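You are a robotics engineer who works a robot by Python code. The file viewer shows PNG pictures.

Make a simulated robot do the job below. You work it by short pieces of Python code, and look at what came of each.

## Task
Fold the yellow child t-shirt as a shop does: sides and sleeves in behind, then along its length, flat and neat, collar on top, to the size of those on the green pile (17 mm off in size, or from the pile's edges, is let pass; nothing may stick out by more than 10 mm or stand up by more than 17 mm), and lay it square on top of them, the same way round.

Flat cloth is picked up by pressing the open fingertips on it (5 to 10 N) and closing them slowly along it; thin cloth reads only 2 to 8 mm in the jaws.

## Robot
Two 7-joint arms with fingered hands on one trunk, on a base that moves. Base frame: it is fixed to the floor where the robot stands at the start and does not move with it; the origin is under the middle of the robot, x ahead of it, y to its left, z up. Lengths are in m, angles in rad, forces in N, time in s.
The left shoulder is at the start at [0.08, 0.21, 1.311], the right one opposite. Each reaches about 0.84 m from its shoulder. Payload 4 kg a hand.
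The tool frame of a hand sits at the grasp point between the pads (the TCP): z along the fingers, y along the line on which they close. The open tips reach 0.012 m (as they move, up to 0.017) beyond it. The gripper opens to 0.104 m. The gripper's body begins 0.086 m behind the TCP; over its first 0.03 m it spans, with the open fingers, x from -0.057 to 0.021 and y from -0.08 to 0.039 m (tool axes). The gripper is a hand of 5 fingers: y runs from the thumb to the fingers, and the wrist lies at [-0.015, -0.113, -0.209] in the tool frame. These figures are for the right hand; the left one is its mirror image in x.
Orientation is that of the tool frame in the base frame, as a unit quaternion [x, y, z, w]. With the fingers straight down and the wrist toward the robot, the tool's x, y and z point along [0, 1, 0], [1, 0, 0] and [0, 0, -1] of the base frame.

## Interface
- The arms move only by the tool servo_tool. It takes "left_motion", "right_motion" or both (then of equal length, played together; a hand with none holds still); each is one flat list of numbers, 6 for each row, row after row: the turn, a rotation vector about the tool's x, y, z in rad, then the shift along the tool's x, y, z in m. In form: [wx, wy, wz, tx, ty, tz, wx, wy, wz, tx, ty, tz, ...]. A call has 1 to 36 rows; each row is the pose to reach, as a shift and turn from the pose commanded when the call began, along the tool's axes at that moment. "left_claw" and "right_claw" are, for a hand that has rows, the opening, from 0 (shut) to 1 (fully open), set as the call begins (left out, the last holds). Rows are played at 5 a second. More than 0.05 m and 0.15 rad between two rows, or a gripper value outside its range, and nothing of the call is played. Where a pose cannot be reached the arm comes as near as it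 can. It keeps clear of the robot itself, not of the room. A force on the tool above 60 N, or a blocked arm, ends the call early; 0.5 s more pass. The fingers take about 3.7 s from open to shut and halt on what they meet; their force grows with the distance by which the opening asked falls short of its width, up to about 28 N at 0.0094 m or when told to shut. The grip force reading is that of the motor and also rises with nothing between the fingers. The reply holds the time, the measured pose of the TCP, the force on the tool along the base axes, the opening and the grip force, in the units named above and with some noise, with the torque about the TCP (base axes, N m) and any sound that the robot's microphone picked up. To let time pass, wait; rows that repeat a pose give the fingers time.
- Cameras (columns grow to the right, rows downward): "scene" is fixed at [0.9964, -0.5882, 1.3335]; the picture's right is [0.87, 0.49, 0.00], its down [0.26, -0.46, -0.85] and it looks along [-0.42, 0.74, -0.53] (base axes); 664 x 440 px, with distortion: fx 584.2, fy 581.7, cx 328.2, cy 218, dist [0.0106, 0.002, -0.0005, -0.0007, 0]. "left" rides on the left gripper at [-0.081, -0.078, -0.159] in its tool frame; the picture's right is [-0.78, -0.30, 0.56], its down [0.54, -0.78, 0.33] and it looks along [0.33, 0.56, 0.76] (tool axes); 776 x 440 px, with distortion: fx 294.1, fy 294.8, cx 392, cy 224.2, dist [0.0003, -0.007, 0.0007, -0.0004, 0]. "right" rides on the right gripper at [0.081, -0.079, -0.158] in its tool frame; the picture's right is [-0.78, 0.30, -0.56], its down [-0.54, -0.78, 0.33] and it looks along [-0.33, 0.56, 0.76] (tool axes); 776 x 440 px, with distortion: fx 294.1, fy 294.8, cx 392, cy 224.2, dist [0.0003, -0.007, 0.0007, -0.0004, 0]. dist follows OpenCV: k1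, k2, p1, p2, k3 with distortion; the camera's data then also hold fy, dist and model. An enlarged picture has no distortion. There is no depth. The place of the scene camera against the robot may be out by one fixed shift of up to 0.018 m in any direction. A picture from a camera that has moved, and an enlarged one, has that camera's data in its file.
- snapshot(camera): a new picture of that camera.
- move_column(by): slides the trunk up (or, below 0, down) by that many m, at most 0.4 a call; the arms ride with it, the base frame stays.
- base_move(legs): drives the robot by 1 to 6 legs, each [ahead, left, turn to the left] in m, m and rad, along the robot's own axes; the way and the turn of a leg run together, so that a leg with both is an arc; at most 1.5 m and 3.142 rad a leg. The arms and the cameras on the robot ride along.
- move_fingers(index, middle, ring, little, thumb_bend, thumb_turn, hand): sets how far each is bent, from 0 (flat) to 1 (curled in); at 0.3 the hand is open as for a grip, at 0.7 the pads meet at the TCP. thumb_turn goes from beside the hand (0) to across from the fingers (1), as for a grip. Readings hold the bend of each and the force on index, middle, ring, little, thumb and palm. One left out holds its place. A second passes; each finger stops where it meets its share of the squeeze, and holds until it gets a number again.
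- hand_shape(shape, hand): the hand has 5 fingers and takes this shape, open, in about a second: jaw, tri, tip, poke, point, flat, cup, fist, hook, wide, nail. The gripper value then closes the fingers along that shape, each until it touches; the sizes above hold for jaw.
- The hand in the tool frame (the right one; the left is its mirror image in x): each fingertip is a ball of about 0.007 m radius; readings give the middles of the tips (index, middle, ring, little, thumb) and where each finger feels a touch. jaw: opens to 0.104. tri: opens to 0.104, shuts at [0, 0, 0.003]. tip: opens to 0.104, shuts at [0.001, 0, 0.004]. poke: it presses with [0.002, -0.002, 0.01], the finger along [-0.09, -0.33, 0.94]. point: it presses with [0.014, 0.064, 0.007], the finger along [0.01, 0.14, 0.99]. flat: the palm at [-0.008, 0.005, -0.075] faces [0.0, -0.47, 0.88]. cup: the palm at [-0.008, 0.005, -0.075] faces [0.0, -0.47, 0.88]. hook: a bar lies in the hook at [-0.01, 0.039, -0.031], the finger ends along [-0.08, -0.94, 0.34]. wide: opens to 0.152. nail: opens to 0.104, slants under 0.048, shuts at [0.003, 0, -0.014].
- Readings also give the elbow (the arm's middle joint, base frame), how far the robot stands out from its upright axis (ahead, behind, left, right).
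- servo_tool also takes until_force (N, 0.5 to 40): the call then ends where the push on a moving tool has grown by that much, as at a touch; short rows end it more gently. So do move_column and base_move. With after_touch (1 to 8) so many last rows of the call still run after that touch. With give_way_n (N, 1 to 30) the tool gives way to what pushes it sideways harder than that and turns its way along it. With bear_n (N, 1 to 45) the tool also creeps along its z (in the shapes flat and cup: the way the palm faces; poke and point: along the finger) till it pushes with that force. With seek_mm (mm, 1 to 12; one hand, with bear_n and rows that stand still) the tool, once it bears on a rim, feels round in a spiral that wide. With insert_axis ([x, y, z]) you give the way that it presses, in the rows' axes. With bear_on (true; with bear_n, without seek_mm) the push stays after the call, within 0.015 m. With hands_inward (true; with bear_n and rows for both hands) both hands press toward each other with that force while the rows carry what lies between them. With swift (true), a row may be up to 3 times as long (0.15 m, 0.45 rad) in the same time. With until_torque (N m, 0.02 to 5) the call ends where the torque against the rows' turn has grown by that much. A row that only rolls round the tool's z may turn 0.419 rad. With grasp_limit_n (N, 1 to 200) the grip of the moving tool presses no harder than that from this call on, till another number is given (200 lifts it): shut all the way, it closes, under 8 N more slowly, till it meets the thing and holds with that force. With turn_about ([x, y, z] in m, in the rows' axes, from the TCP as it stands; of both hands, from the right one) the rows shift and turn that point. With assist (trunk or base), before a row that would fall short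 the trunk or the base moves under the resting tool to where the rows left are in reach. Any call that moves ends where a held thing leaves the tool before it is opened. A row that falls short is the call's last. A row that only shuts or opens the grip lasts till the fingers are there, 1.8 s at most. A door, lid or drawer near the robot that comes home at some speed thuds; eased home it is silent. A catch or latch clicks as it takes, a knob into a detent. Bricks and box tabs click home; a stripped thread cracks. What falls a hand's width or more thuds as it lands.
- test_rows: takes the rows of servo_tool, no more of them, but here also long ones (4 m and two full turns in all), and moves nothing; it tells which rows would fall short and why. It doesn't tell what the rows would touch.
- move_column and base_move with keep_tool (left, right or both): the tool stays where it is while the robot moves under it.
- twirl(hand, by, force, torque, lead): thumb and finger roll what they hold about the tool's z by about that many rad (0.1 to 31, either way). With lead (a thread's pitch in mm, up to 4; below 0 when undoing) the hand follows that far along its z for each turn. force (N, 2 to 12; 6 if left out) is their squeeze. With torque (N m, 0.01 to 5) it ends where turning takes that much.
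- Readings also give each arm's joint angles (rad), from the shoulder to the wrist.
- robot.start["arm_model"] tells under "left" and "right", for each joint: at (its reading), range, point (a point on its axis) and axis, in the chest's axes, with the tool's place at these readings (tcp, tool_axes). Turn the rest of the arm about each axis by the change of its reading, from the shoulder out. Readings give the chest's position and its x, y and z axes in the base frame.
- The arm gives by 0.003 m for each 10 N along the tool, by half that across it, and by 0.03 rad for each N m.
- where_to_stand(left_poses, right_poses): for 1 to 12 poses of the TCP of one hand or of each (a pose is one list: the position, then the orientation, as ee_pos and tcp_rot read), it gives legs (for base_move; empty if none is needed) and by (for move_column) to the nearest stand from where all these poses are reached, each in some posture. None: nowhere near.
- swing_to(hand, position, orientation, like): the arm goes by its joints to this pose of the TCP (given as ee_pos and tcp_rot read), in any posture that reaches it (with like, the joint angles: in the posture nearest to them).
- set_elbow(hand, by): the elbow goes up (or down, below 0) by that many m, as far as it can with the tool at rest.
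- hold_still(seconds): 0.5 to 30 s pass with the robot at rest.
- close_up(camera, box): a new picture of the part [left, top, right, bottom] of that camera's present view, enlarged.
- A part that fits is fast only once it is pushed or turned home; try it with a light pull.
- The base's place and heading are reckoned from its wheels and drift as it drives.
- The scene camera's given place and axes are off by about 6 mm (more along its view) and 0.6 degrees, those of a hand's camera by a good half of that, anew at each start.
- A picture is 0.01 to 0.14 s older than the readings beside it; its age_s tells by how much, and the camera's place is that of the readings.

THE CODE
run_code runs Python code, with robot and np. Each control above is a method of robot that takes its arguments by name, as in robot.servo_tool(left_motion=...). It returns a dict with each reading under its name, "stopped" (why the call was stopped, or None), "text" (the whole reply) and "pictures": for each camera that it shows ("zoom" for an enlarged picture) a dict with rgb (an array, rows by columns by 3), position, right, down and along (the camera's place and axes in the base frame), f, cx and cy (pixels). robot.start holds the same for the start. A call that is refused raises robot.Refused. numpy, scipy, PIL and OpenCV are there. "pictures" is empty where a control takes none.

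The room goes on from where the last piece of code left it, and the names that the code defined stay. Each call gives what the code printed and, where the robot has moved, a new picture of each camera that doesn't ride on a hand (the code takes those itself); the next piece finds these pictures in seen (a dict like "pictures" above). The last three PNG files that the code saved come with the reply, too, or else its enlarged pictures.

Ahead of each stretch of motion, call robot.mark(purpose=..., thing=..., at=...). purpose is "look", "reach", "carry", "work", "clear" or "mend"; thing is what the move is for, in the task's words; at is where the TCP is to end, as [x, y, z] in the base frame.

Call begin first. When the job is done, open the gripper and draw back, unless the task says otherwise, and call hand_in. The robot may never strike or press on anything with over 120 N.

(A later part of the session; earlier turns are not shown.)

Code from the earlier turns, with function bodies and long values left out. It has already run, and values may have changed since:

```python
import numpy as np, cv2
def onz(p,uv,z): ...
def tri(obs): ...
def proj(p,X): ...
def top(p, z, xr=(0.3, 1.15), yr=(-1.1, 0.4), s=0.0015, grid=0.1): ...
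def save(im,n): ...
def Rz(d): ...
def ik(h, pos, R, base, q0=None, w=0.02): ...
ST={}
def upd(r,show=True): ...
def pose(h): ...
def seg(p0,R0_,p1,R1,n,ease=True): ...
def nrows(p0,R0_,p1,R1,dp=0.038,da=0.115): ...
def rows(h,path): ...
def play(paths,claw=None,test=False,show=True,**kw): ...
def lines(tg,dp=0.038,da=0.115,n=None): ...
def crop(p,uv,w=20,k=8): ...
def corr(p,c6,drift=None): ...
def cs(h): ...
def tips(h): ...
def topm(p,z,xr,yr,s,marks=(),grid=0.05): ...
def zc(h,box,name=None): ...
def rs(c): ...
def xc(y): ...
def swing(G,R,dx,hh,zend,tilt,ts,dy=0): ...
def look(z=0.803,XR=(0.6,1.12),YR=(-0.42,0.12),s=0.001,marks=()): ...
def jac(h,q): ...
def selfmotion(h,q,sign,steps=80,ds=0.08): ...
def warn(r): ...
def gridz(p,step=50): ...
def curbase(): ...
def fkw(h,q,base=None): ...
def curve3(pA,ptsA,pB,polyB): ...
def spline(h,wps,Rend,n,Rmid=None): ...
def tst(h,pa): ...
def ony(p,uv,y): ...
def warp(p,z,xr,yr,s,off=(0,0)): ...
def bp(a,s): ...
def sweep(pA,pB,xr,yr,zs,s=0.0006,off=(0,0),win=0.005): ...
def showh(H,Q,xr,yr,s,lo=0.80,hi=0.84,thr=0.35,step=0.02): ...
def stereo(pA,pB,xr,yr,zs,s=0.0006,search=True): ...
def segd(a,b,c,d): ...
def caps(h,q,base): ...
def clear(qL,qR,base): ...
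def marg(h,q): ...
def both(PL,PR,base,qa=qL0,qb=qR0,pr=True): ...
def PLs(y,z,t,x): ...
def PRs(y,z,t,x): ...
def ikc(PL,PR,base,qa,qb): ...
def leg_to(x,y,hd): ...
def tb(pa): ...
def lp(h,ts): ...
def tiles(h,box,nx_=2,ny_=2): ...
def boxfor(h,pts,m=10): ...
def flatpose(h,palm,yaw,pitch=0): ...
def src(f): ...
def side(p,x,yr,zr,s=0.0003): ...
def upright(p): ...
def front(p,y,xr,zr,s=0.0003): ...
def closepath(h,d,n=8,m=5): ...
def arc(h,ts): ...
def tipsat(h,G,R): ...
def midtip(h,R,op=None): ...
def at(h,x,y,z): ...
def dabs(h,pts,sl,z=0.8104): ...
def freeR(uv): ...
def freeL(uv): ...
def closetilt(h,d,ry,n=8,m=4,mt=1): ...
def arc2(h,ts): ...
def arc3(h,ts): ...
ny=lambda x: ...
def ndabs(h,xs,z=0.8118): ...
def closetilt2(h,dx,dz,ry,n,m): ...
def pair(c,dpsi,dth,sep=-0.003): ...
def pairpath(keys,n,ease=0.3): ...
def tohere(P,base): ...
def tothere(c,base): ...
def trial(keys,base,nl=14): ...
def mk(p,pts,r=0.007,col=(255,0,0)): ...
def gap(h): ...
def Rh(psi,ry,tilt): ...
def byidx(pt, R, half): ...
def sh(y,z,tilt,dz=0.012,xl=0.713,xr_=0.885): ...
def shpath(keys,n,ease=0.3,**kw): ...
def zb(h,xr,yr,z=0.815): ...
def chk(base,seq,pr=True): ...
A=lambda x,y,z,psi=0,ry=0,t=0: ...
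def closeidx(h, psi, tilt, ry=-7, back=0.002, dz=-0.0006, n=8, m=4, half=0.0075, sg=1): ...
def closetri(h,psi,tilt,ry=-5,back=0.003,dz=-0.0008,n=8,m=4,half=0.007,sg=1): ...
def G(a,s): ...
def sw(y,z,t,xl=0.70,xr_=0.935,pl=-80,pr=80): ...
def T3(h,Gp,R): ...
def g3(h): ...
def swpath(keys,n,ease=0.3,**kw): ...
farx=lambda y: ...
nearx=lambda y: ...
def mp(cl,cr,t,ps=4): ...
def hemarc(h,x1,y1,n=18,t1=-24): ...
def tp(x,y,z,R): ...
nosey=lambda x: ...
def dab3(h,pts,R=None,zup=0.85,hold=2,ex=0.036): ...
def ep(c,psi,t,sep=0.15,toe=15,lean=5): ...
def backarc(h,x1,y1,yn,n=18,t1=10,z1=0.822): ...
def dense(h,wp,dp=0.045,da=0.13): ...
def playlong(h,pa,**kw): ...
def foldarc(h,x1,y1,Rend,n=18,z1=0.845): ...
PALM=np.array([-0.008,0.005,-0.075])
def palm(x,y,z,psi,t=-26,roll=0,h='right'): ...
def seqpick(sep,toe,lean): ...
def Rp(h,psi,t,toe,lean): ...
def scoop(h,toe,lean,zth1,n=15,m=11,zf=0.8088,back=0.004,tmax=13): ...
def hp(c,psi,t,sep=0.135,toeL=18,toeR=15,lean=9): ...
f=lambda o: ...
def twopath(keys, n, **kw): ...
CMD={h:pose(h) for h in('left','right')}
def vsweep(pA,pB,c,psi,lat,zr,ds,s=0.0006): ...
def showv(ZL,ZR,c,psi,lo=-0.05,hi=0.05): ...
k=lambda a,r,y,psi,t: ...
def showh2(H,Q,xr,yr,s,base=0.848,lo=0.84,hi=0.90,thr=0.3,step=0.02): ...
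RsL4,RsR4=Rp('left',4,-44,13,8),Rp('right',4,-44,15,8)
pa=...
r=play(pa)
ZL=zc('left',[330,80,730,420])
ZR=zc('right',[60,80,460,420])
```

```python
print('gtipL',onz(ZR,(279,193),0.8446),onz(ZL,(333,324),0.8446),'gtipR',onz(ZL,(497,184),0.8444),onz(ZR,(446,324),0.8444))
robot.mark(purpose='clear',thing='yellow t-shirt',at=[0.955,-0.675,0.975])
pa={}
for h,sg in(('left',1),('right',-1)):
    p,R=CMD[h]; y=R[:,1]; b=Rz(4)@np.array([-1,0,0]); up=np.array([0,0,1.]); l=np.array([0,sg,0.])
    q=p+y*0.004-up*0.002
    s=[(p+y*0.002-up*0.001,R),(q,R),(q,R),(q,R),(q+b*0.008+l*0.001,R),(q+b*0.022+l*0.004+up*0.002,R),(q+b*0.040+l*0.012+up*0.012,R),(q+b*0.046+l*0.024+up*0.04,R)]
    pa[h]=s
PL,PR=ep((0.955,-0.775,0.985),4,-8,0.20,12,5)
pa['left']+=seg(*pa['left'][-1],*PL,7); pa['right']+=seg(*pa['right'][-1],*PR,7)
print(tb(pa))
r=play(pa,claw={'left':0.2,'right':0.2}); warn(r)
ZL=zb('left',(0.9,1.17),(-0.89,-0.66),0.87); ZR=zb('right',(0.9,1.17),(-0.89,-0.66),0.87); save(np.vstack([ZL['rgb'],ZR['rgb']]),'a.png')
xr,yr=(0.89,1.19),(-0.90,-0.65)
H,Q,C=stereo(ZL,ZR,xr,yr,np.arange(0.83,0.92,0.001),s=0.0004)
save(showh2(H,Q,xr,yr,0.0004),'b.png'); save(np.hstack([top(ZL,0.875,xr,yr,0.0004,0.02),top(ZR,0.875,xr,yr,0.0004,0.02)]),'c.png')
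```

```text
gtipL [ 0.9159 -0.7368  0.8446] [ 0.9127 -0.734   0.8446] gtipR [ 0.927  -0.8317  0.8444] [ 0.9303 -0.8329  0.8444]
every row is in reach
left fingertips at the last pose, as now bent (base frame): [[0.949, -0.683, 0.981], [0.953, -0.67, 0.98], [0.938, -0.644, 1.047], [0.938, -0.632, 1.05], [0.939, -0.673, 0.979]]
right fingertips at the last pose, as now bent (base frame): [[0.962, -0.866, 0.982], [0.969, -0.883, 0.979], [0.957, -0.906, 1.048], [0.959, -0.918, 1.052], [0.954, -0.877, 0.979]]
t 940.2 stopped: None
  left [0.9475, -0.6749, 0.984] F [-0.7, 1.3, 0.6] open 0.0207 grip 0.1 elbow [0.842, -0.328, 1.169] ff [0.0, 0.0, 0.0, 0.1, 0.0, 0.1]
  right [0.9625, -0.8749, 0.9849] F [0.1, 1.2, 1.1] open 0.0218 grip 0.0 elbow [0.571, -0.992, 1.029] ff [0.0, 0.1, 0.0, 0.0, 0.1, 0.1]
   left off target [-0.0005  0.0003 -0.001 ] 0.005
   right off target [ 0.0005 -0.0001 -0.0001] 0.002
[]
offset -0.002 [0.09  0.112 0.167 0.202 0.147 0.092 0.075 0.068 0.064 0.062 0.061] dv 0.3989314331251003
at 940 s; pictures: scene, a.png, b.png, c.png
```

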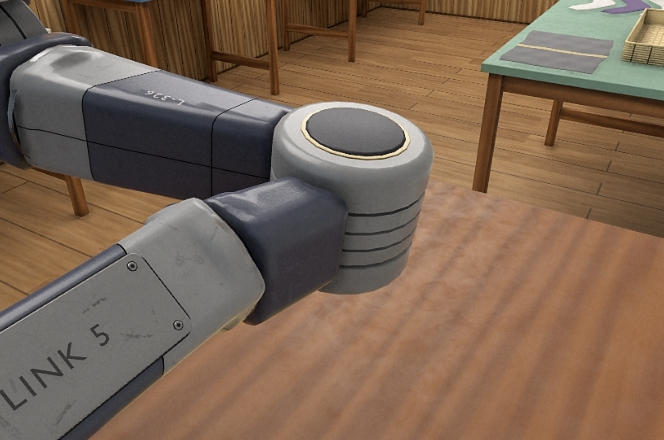

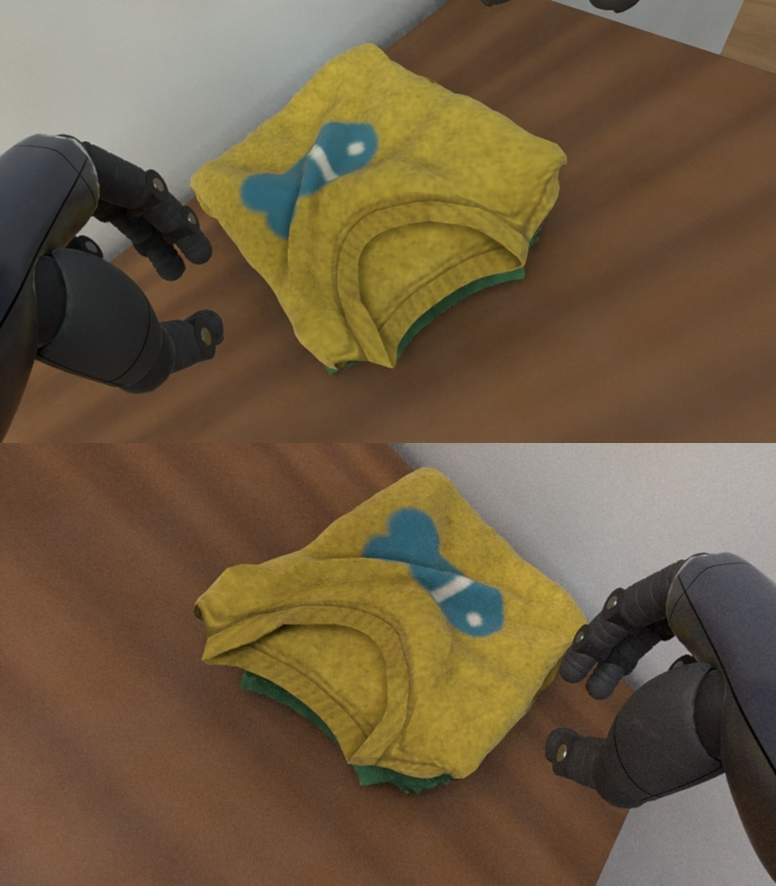

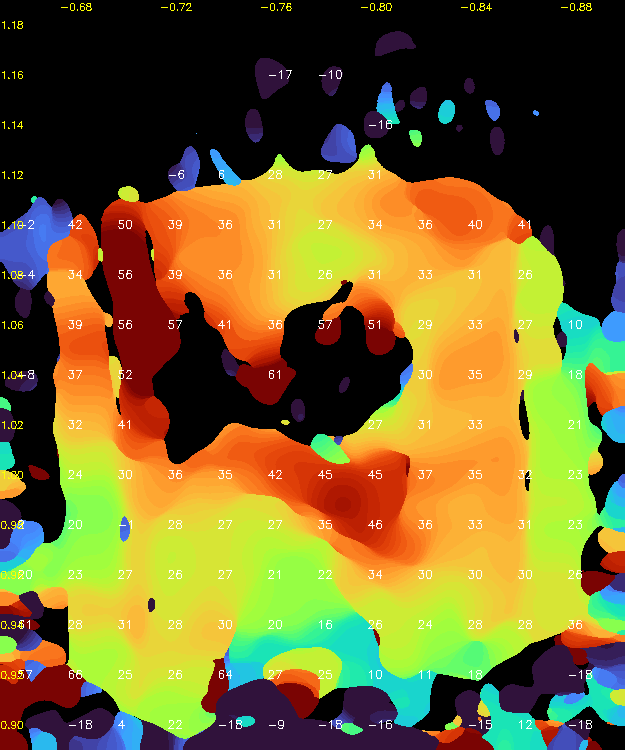

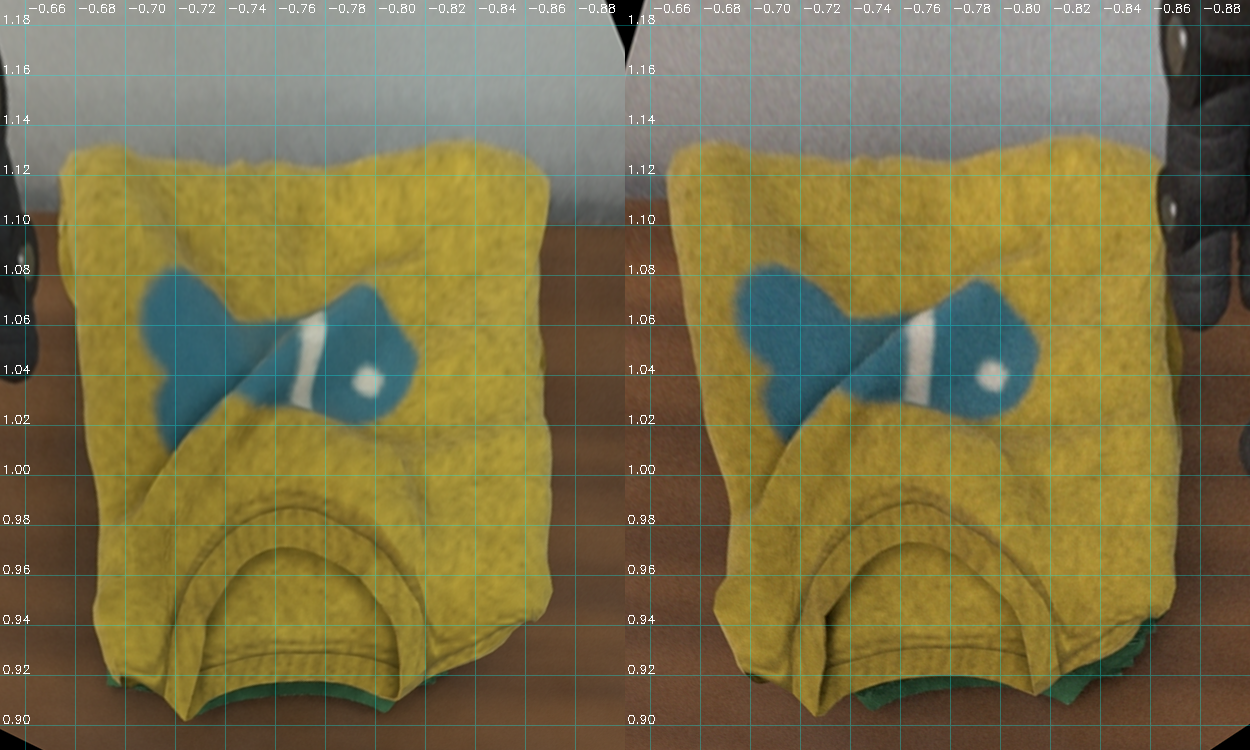

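```python
robot.mark(purpose='work',thing='yellow t-shirt, smooth flat',at=[float(v) for v in palm(1.022,-0.772,0.876,4,-29)[0]])
r=upd(robot.hand_shape(shape='flat',hand='right'),False); CMD={h:pose(h) for h in('left','right')}
VL=(np.array([1.085,-0.60,0.905]),Rh(-68,-33,0))
tgR=palm(0.995,-0.775,0.935,4,-29)
sl_=spline('left',[[1.02,-0.615,0.975],VL[0]],VL[1],14); sr_=[CMD['right']]*3+seg(*CMD['right'],*tgR,11)
pa={'left':sl_,'right':sr_}
qa=np.array(ST['left_joint angles']); qb=np.array(ST['right_joint angles'])
cl=f(chk(curbase(),list(zip(sl_[::2],sr_[::2]))+[(VL,tgR),(VL,palm(1.025,-0.72,0.865,4,-29))])); print(cl); t=tb(pa); print(t)
if min(k[2] for k in cl)>0.02 and t.startswith('every'):
    r=play(pa); warn(r)
    pl=cs('left'); save(pl['rgb'],'a.png'); save(zb('left',(0.89,1.17),(-0.88,-0.67),0.85)['rgb'],'b.png'); save(cs('right')['rgb'],'c.png'); print(tips('right'))
```

```text
[(0.0, 0.57, 0.071), (0.0, 0.7, 0.11), (0.0, 0.84, 0.137), (0.0, 0.92, 0.155), (0.0, 0.96, 0.164), (0.0, 1.01, 0.167), (0.0, 1.04, 0.157), (0.0, 0.93, 0.153), (0.0, 0.93, 0.11)]
every row is in reach
left fingertips at the last pose, as now bent (base frame): [[1.083, -0.619, 0.911], [1.1, -0.613, 0.911], [1.095, -0.558, 0.947], [1.104, -0.548, 0.952], [1.08, -0.587, 0.892]]
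right fingertips at the last pose, as now bent (base frame): [[1.097, -0.747, 0.933], [1.107, -0.769, 0.925], [1.099, -0.791, 0.923], [1.075, -0.816, 0.926], [1.047, -0.717, 0.932]]
t 945.2 stopped: None
  left [1.085, -0.6007, 0.9049] F [-3.4, 0.1, 1.3] open 0.0207 grip 0.0 elbow [0.829, -0.26, 1.207] ff [0.0, 0.0, 0.0, 0.0, 0.0, 0.1]
  right [1.0261, -0.7656, 0.8666] F [0.1, 0.7, 1.2] open 0.0 grip 0.0 elbow [0.541, -0.875, 0.935] ff [0.0, 0.0, 0.0, 0.0, 0.0, 0.0]
   left off target [ 0.     -0.0007 -0.0001] 0.005
   right off target [-0.0003 -0.0008 -0.0004] 0.005
[]
[[ 1.0975 -0.7491  0.93  ]
 [ 1.1108 -0.7706  0.9343]
 [ 1.1021 -0.7928  0.935 ]
 [ 1.078  -0.8173  0.9338]
 [ 1.0505 -0.7236  0.9354]]
at 945 s; pictures: scene, a.png, b.png, c.png
```

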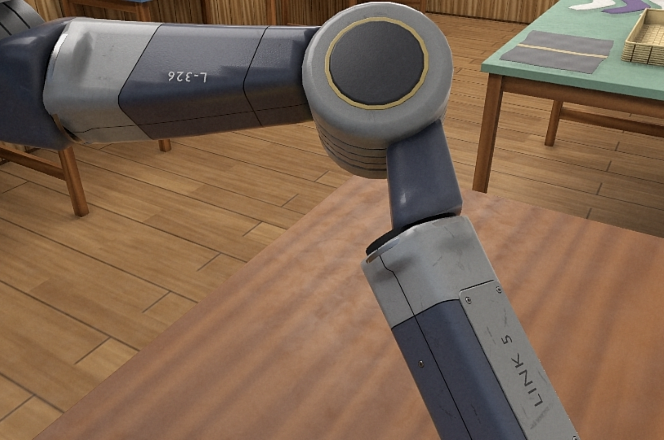

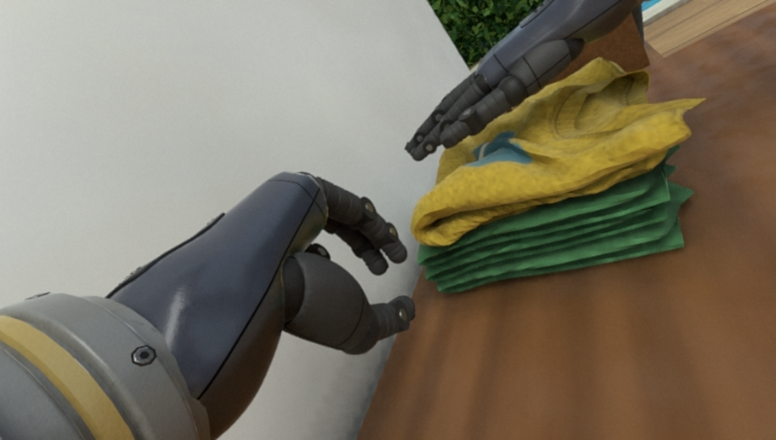

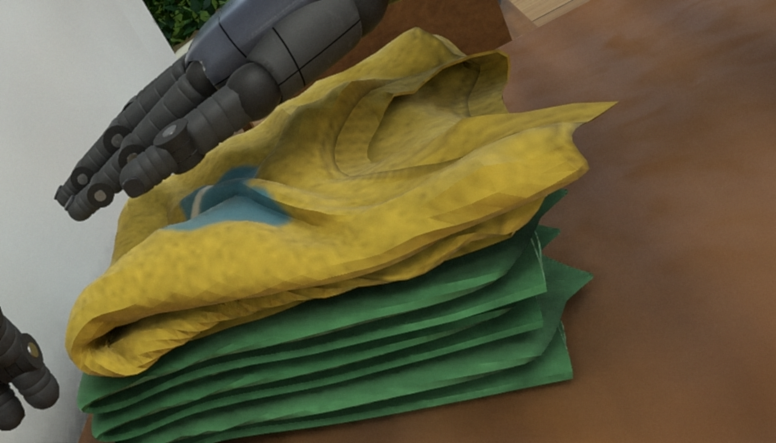

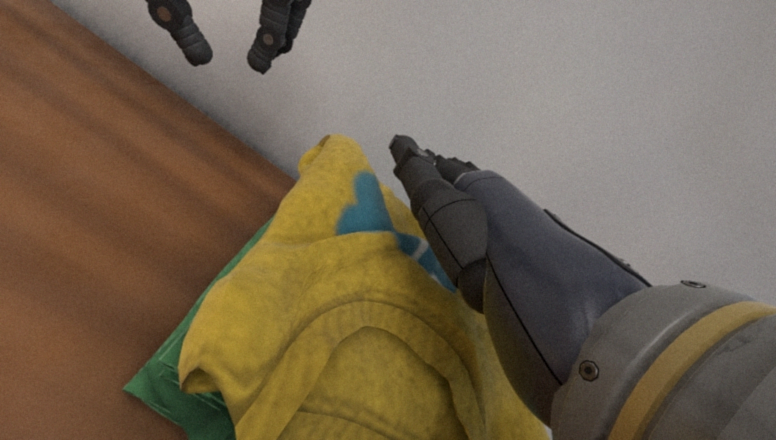

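```python
def side(p,y0,slope=0.04,xr=(0.88,1.18),zr=(0.79,0.93),s=0.0003,x0=1.03):
    X,Z=np.meshgrid(np.arange(xr[1],xr[0],-s),np.arange(zr[1],zr[0],-s)); P=np.stack([X,y0+slope*(X-x0),Z],-1)
    uv=proj(p,P).reshape(*X.shape,2).astype(np.float32); im=cv2.remap(np.ascontiguousarray(p['rgb']),uv[...,0],uv[...,1],cv2.INTER_CUBIC); ov=im.copy()
    for x in np.arange(0.88,1.18,0.02): cv2.line(ov,(int((xr[1]-x)/s),0),(int((xr[1]-x)/s),im.shape[0]),(0,255,255),1)
    for z in np.arange(0.80,0.93,0.02): cv2.line(ov,(0,int((zr[1]-z)/s)),(im.shape[1],int((zr[1]-z)/s)),(0,255,255),1)
    im=cv2.addWeighted(im,0.75,ov,0.25,0)
    for x in np.arange(0.88,1.18,0.02): cv2.putText(im,f'{x:.2f}',(int((xr[1]-x)/s)+2,12),0,0.4,(255,255,255),1)
    for z in np.arange(0.80,0.93,0.02): cv2.putText(im,f'{z:.2f}',(2,int((zr[1]-z)/s)-2),0,0.4,(255,255,255),1)
    return im
S0=zb('left',(0.88,1.18),(-0.88,-0.66),0.845)
P_=lambda x,y,z,t=-29:palm(x,y,z,4,t)
pa=dense('right',[P_(0.997,-0.772,0.905),P_(1.001,-0.771,0.890),P_(1.007,-0.7705,0.882),P_(1.014,-0.770,0.878),P_(1.021,-0.7695,0.875)])
r=play({'right':pa},show=False); print(ST['right_force'])
S1=zb('left',(0.88,1.18),(-0.88,-0.66),0.845)
save(np.vstack([side(S0,-0.683),side(S1,-0.683)]),'a.png'); save(S1['rgb'],'b.png')
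```

```text
[-2.3, 1.7, 2.9]
at 948 s; pictures: scene, a.png, b.png
```

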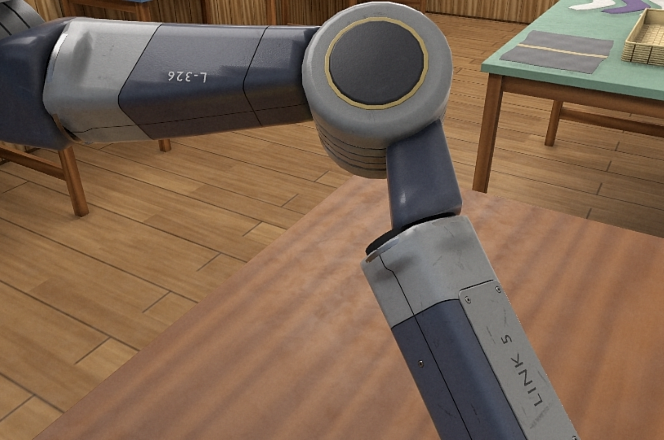

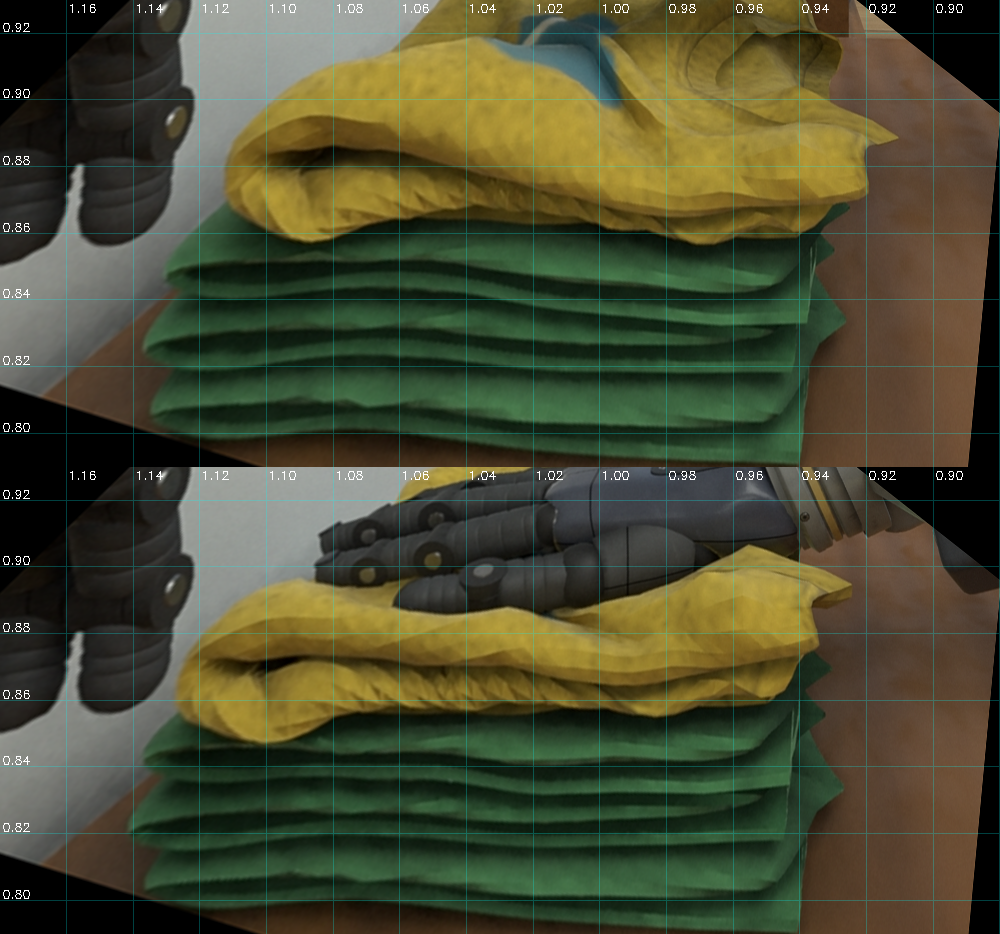

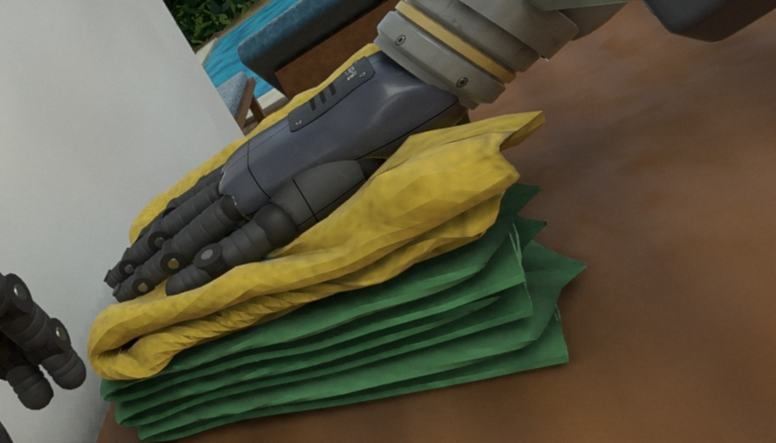

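```python
r=play({'right':seg(*CMD['right'],*P_(1.022,-0.7695,0.872,-25),2)},show=False); print(ST['right_force'])
r=play({'right':seg(*CMD['right'],*P_(1.022,-0.7695,0.850,-25),4,ease=False)},until_force=8); warn(r)
print(tips('right'),CMD['right'][0]+CMD['right'][1]@PALM)
S1=zb('left',(0.88,1.18),(-0.88,-0.66),0.845)
z0=(CMD['right'][0]+CMD['right'][1]@PALM)[2]
r=play({'right':dense('right',[P_(1.022,-0.7695,z0+0.015,-25),P_(1.022,-0.7695,0.895,-25),P_(1.018,-0.76,0.935,-25)])},show=False)
S2=zb('left',(0.88,1.18),(-0.88,-0.66),0.845)
save(np.vstack([side(S1,-0.683),side(S2,-0.683)]),'a.png'); save(S2['rgb'],'b.png'); save(cs('right')['rgb'],'c.png')
```

```text
[-0.2, 1.7, 4.2]
t 955.0 stopped: stopped in row 4 (right hand): the force on the tool changed by as much as was asked; the commanded pose now lies on the row's line, as far along as the tool got
  left [1.0849, -0.6005, 0.9046] F [-4.0, 0.3, 1.7] open 0.0207 grip 0.0 elbow [0.829, -0.26, 1.207] ff [0.1, 0.0, 0.0, 0.0, 0.0, 0.1]
  right [1.0492, -0.7598, 0.7896] F [-0.4, -0.6, 5.6] open 0.0 grip 0.1 elbow [0.566, -0.864, 0.939] ff [0.0, 0.0, 0.0, 0.0, 0.0, 0.1]
   right off target [ 0.0007 -0.0002  0.0097] 0.008
[]
[[ 1.1247 -0.7441  0.8521]
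 [ 1.1378 -0.7651  0.852 ]
 [ 1.1286 -0.7871  0.8527]
 [ 1.1045 -0.8115  0.8536]
 [ 1.0784 -0.7185  0.857 ]] [ 1.0223 -0.7694  0.8596]
at 956 s; pictures: scene, a.png, b.png, c.png
```

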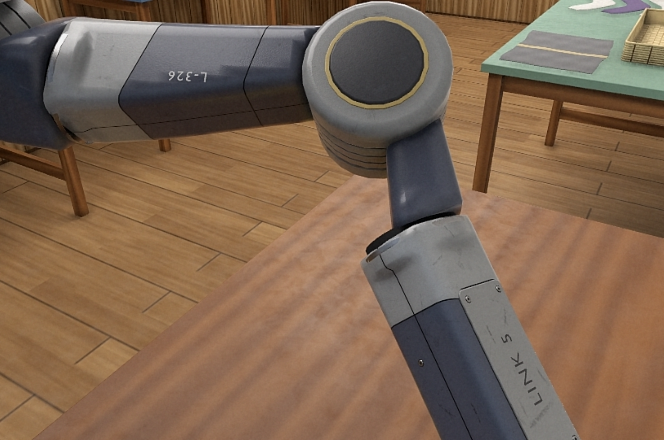

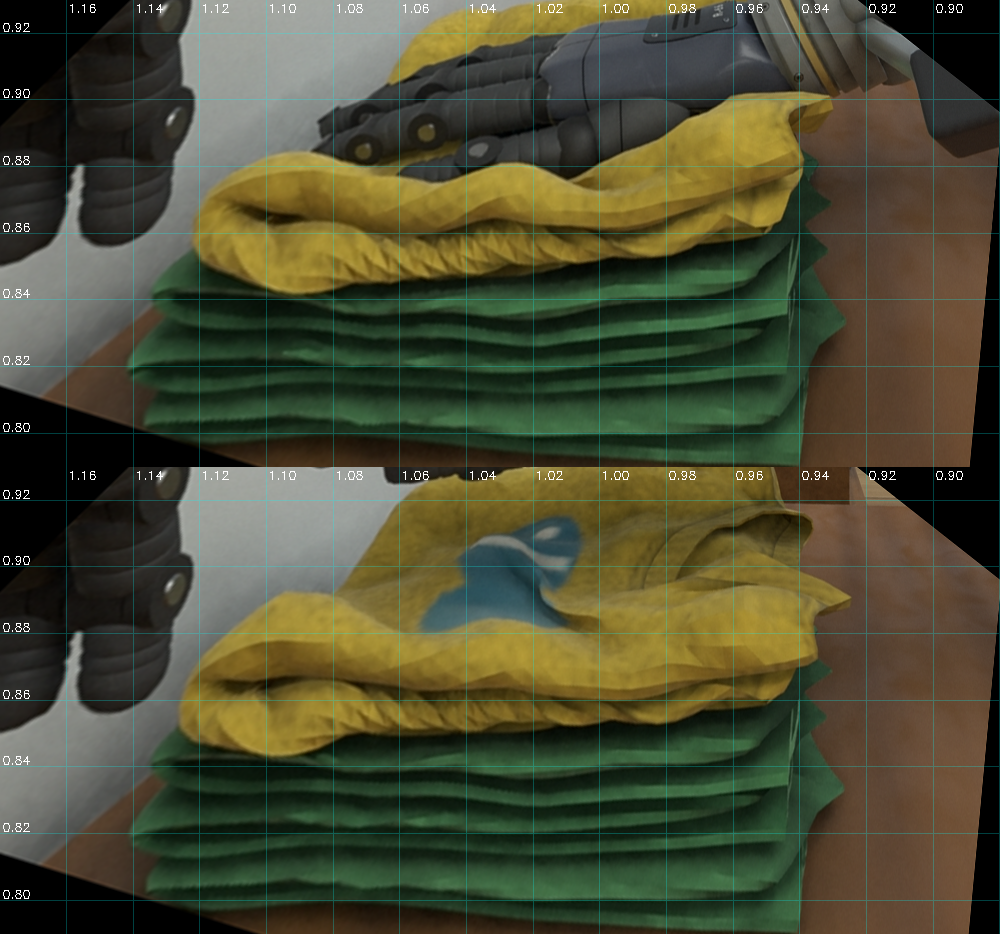

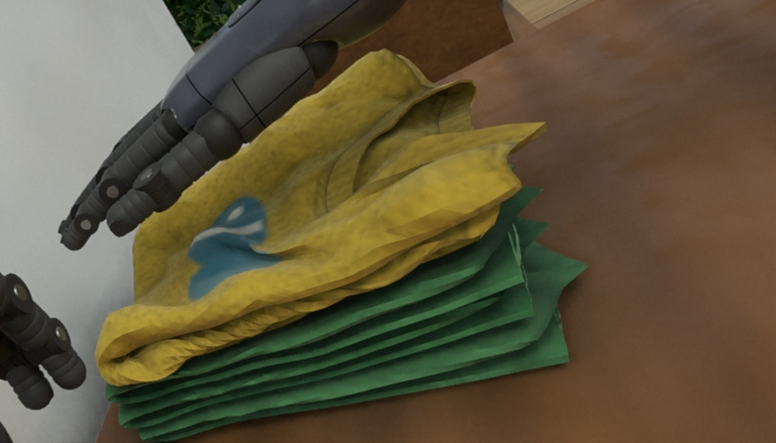

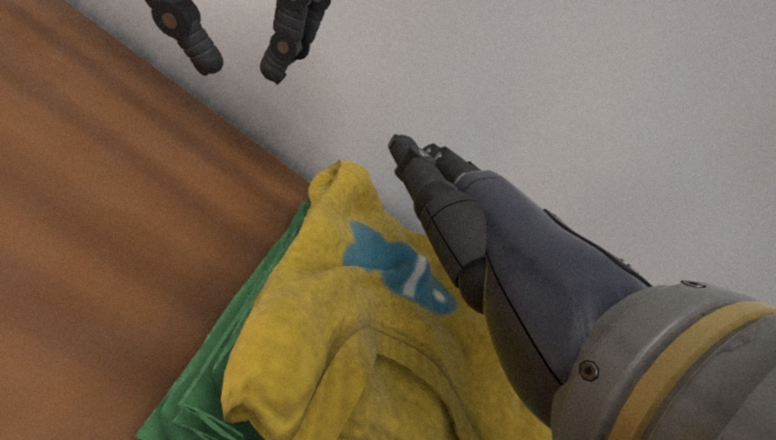

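```python
def press(x,y,t=-26,dx=0.005,F=8,zup=0.915):
    pa=dense('right',[P_(x-dx,y,zup,t),P_(x-dx*0.7,y,0.892,t),P_(x,y,0.874,t)])
    play({'right':pa},show=False)
    r=play({'right':seg(*CMD['right'],*P_(x,y,0.850,t),4,ease=False)},until_force=F,show=False)
    z0=(CMD['right'][0]+CMD['right'][1]@PALM)[2]; print('press',x,y,'z',round(z0,4),ST['right_force'],tips('right')[:,2].round(3))
    play({'right':dense('right',[P_(x,y,z0+0.015,t),P_(x,y,0.895,t),P_(x,y,zup,t)])},show=False)
VL=(np.array([1.08,-0.575,0.91]),Rh(-68,-33,0))
pa=lines({'left':VL,'right':P_(1.014,-0.722,0.925,-26)}); r=play(pa,show=False)
press(1.019,-0.718)
S1=zb('left',(0.88,1.18),(-0.88,-0.66),0.845)
press(1.026,-0.828)
r=play({'right':dense('right',[P_(1.0,-0.86,0.965,-20)])},show=False)
S2=zb('left',(0.88,1.18),(-0.88,-0.66),0.845)
save(np.vstack([side(S1,-0.683),side(S2,-0.683)]),'a.png'); save(S2['rgb'],'b.png'); save(cs('right')['rgb'],'c.png')
```

```text
press 1.019 -0.718 z 0.8531 [-0.1, 0.5, 7.9] [0.849 0.848 0.849 0.849 0.851]
press 1.026 -0.828 z 0.8537 [1.8, -0.1, 10.2] [0.85  0.849 0.848 0.853 0.853]
at 967 s; pictures: scene, a.png, b.png, c.png
```

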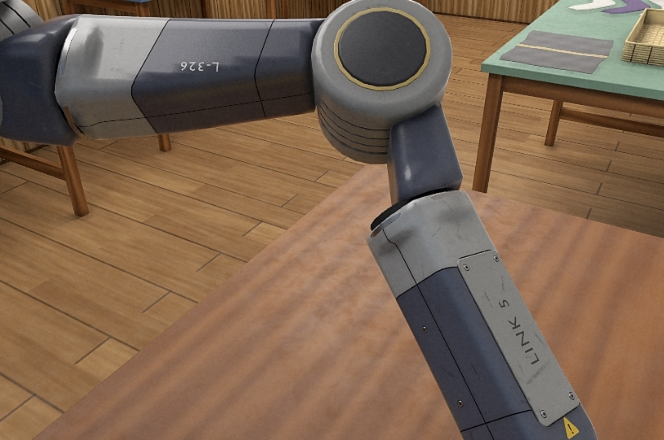

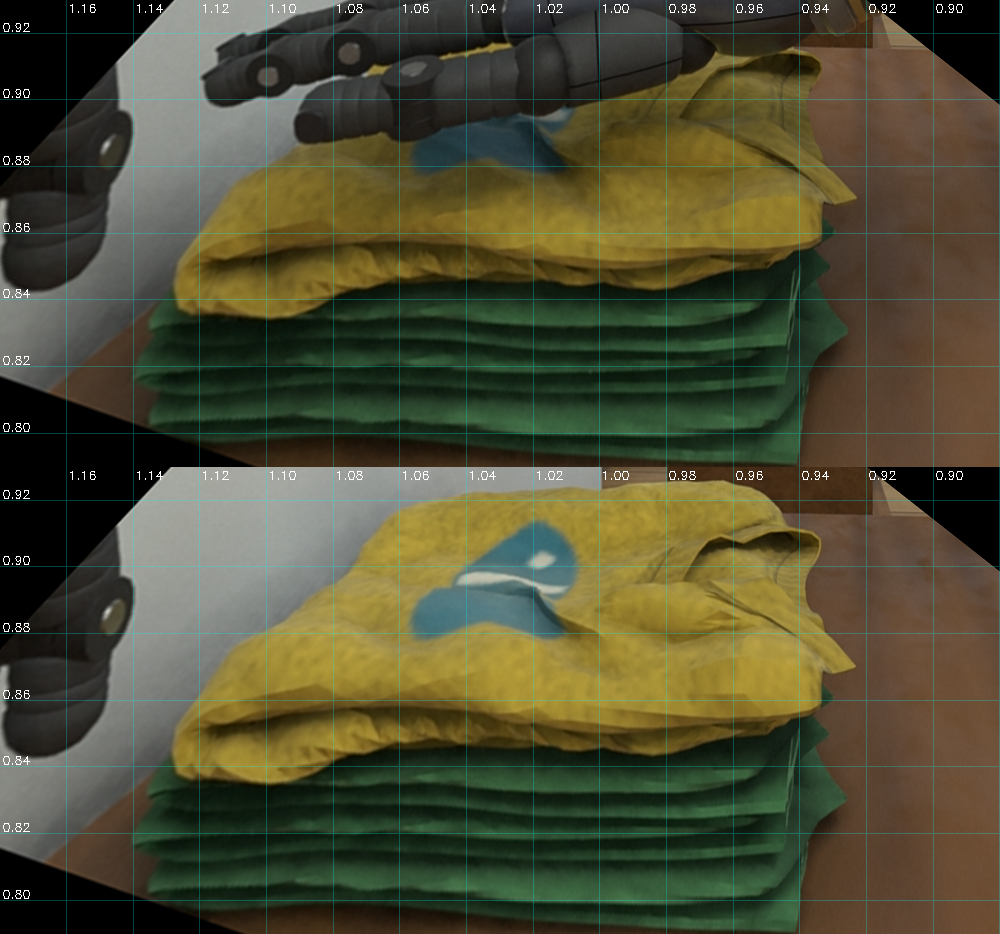

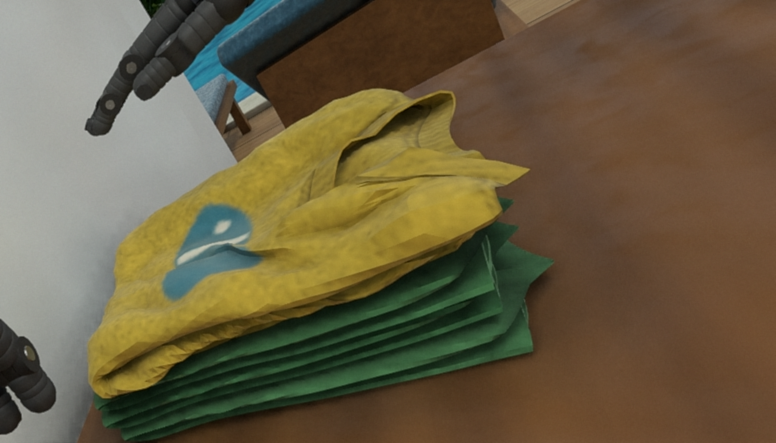

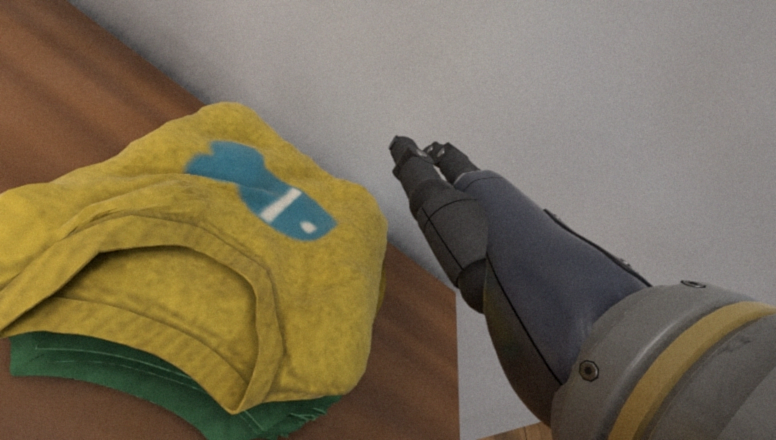

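```python
robot.mark(purpose='look',thing='yellow t-shirt on the green pile',at=[0.99,-0.66,0.99])
PL,PR=ep((0.995,-0.775,0.99),4,-4,0.235,8,3)
pa=lines({'left':PL,'right':PR}); 
qa=np.array(ST['left_joint angles']); qb=np.array(ST['right_joint angles'])
cl=f(chk(curbase(),list(zip(pa['left'][::3],pa['right'][::3]))+[(PL,PR)])); t=tb(pa); print(cl,t)
if min(k[2] for k in cl)>0.02 and t.startswith('every'):
    r=play(pa); warn(r)
    r=upd(robot.hand_shape(shape='tri',hand='right'),False); CMD={h:pose(h) for h in('left','right')}
    ZL=zb('left',(0.9,1.17),(-0.89,-0.66),0.86); ZR=zb('right',(0.9,1.17),(-0.89,-0.66),0.86); save(np.vstack([ZL['rgb'],ZR['rgb']]),'a.png')
    xr,yr=(0.89,1.19),(-0.90,-0.65)
    H,Q,C=stereo(ZL,ZR,xr,yr,np.arange(0.83,0.92,0.001),s=0.0004)
    save(showh2(H,Q,xr,yr,0.0004),'b.png'); save(np.hstack([top(ZL,0.865,xr,yr,0.0004,0.02),top(ZR,0.865,xr,yr,0.0004,0.02)]),'c.png'); print(ZL['position'],ZR['position'])
```

```text
[(0.0, 1.04, 0.248), (0.0, 1.01, 0.2), (0.0, 0.86, 0.129), (0.0, 0.59, 0.075), (0.0, 0.55, 0.065)] every row is in reach
left fingertips at the last pose, as now bent (base frame): [[1.002, -0.669, 0.987], [1.005, -0.651, 0.987], [0.976, -0.63, 1.043], [0.975, -0.618, 1.049], [0.967, -0.657, 0.985]]
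right fingertips at the last pose, as now bent (base frame): [[1.093, -0.861, 1.023], [1.108, -0.881, 1.017], [1.105, -0.905, 1.02], [1.088, -0.931, 1.031], [1.046, -0.844, 1.043]]
t 970.1 stopped: None
  left [0.9858, -0.6585, 0.989] F [-1.1, 0.2, 2.1] open 0.0207 grip 0.0 elbow [0.844, -0.324, 1.193] ff [0.1, 0.0, 0.0, 0.0, 0.1, 0.0]
  right [1.0035, -0.8919, 0.9886] F [0.4, 0.4, 0.0] open 0.0959 grip 0.0 elbow [0.61, -0.997, 1.066] ff [0.1, 0.0, 0.1, 0.1, 0.0, 0.0]
   left off target [-0.001  -0.0007 -0.001 ] 0.006
   right off target [ 0.0003  0.0003 -0.0014] 0.003
[]
offset -0.002 [0.1   0.116 0.163 0.224 0.196 0.117 0.085 0.074 0.07  0.067 0.065] dv 0.4157406814865418
[ 0.887  -0.7304  1.1419] [ 0.8976 -0.8417  1.1466]
at 971 s; pictures: scene, a.png, b.png, c.png
```

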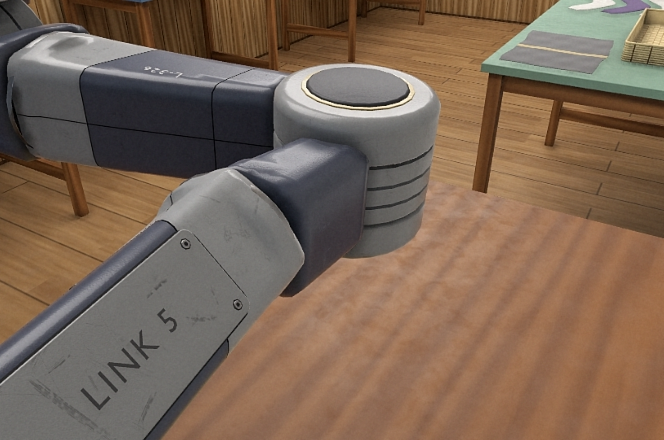

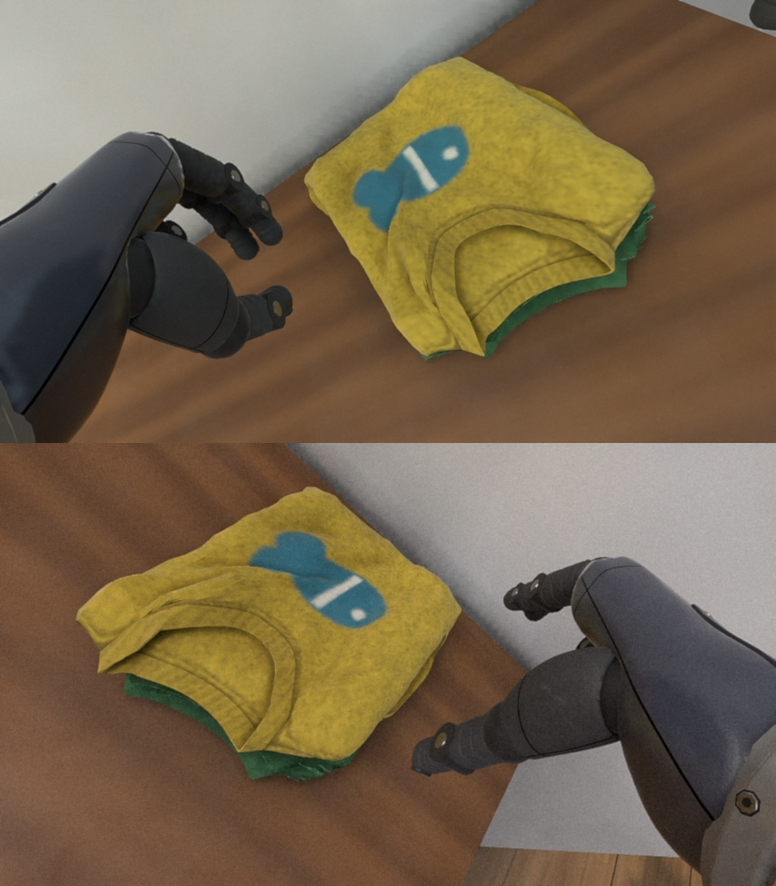

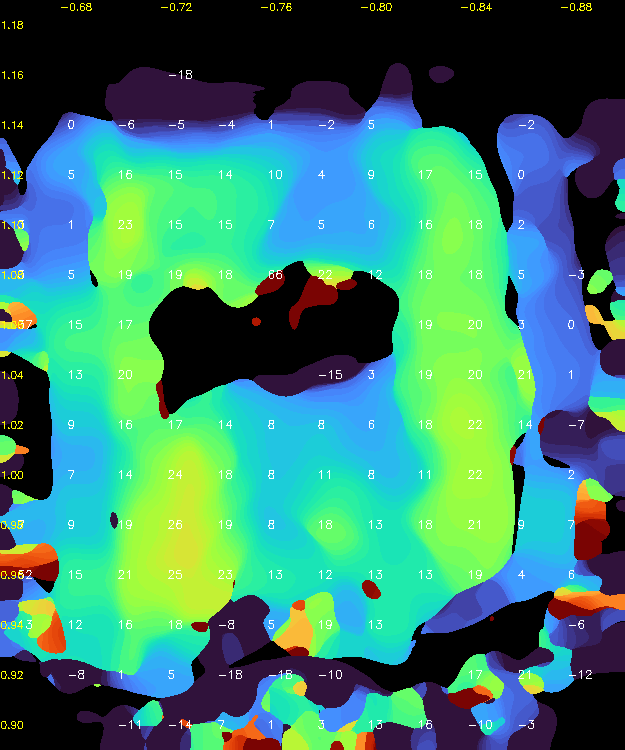

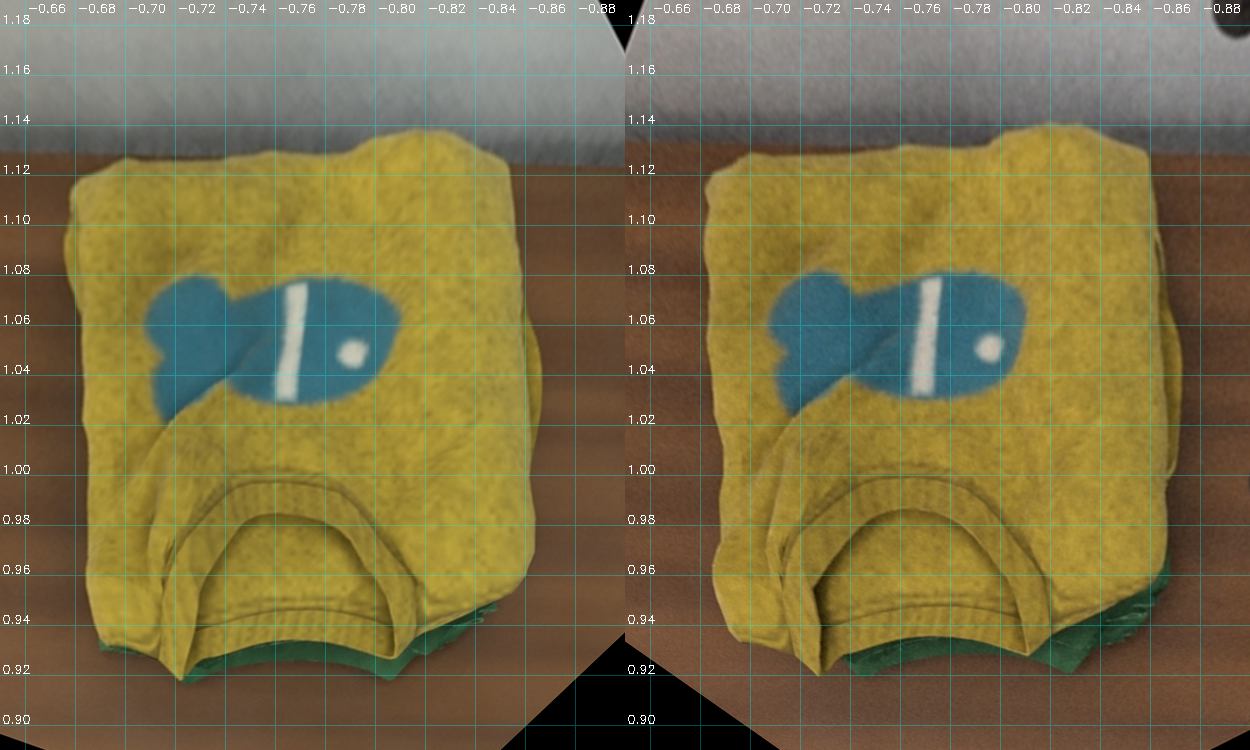

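```python
robot.mark(purpose='mend',thing='right edge of the yellow t-shirt',at=[1.045,-0.885,0.85])
VR=(np.array([1.05,-0.965,0.905]),Rh(62,-28,0))
pa=lines({'right':VR},n=16); cl=f(chk(curbase(),[(CMD['left'],q) for q in pa['right'][::5]])); t=tb(pa); print(cl,t)
qq,e1,a1,el=ik('right',*VR,curbase(),np.array(ST['right_joint angles']),w=0.05); print(el)
if t.startswith('every'):
    r=play(pa,claw={'right':0}); warn(r)
    S3=zb('right',(0.88,1.18),(-0.89,-0.67),0.845); save(S3['rgb'],'a.png'); save(side(S3,-0.868,0.08)[:, ::-1].copy(),'b.png'); save(cs('right')['rgb'],'c.png'); print(S3['position'])
```

```text
[(0.0, 0.55, 0.072), (0.0, 0.55, 0.14), (0.0, 0.38, 0.236), (0.02, 0.01, 0.214)] right hand would fall short: row 13, 14, 15, 16 (row 13: joint 4 at its end (1 is at the shoulder); short by 0.006 m and 0.052 rad; no clear posture reaches the last pose from here; it does with the base 0.1 m ahead and 0.0 to the left and the trunk moved by -0.15; it does with the tool turned by [-0.209, -0.401, -0.244] rad about the base axes; with assist the robot looks for a place from which the rows are in reach)
right fingertips at the last pose, as now bent (base frame): [[1.066, -0.914, 0.929], [1.083, -0.918, 0.932], [1.058, -1.002, 0.947], [1.067, -1.012, 0.953], [1.02, -1.0, 0.878]]
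[ 0.6925 -0.9429  1.1037]
at 971 s; pictures: scene
```

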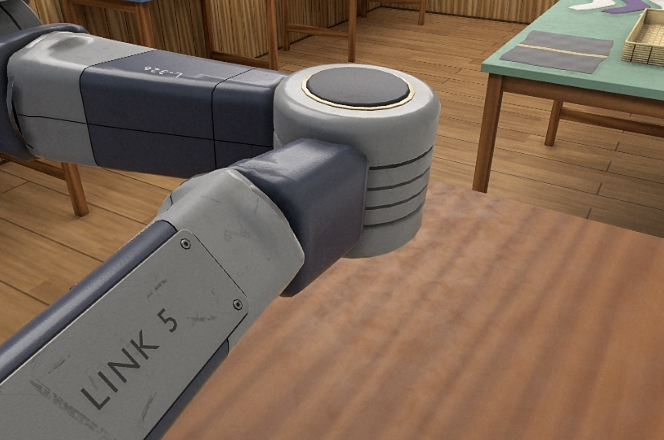

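```python
VR=(np.array([1.045,-0.94,0.885]),Rp('right',4,-18,25,24))
pa=lines({'right':VR},n=16); cl=f(chk(curbase(),[(CMD['left'],q) for q in pa['right'][::5]])); t=tb(pa); print(cl,t)
if t.startswith('every'):
    r=play(pa,claw={'right':0}); warn(r)
    S3=zb('right',(0.88,1.18),(-0.89,-0.67),0.845); save(S3['rgb'],'a.png'); save(side(S3,-0.868,0.08),'b.png'); save(zb('right',(0.95,1.15),(-0.885,-0.85),0.845)['rgb'],'c.png'); print(S3['position'],g3('right'))
```

```text
[(0.0, 0.55, 0.069), (0.0, 0.55, 0.117), (0.0, 0.55, 0.186), (0.0, 0.39, 0.239)] every row is in reach
right fingertips at the last pose, as now bent (base frame): [[1.085, -0.905, 0.91], [1.098, -0.917, 0.908], [1.041, -0.984, 0.921], [1.045, -0.997, 0.924], [0.998, -0.954, 0.862]]
t 975.5 stopped: None
  left [0.9858, -0.6586, 0.9891] F [-1.1, 0.2, 2.1] open 0.0207 grip 0.1 elbow [0.844, -0.324, 1.193] ff [0.1, 0.0, 0.1, 0.1, 0.0, 0.0]
  right [1.0446, -0.9401, 0.8863] F [0.2, 0.8, -0.1] open 0.0269 grip 0.1 elbow [0.642, -0.957, 1.045] ff [0.0, 0.0, 0.1, 0.0, 0.0, 0.1]
   right off target [-0.0004 -0.0001  0.0013] 0.008
[]
[ 0.8959 -0.9836  1.0085] [0.0682 0.0171 0.041 ]
at 978 s; pictures: scene, a.png, b.png, c.png
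```

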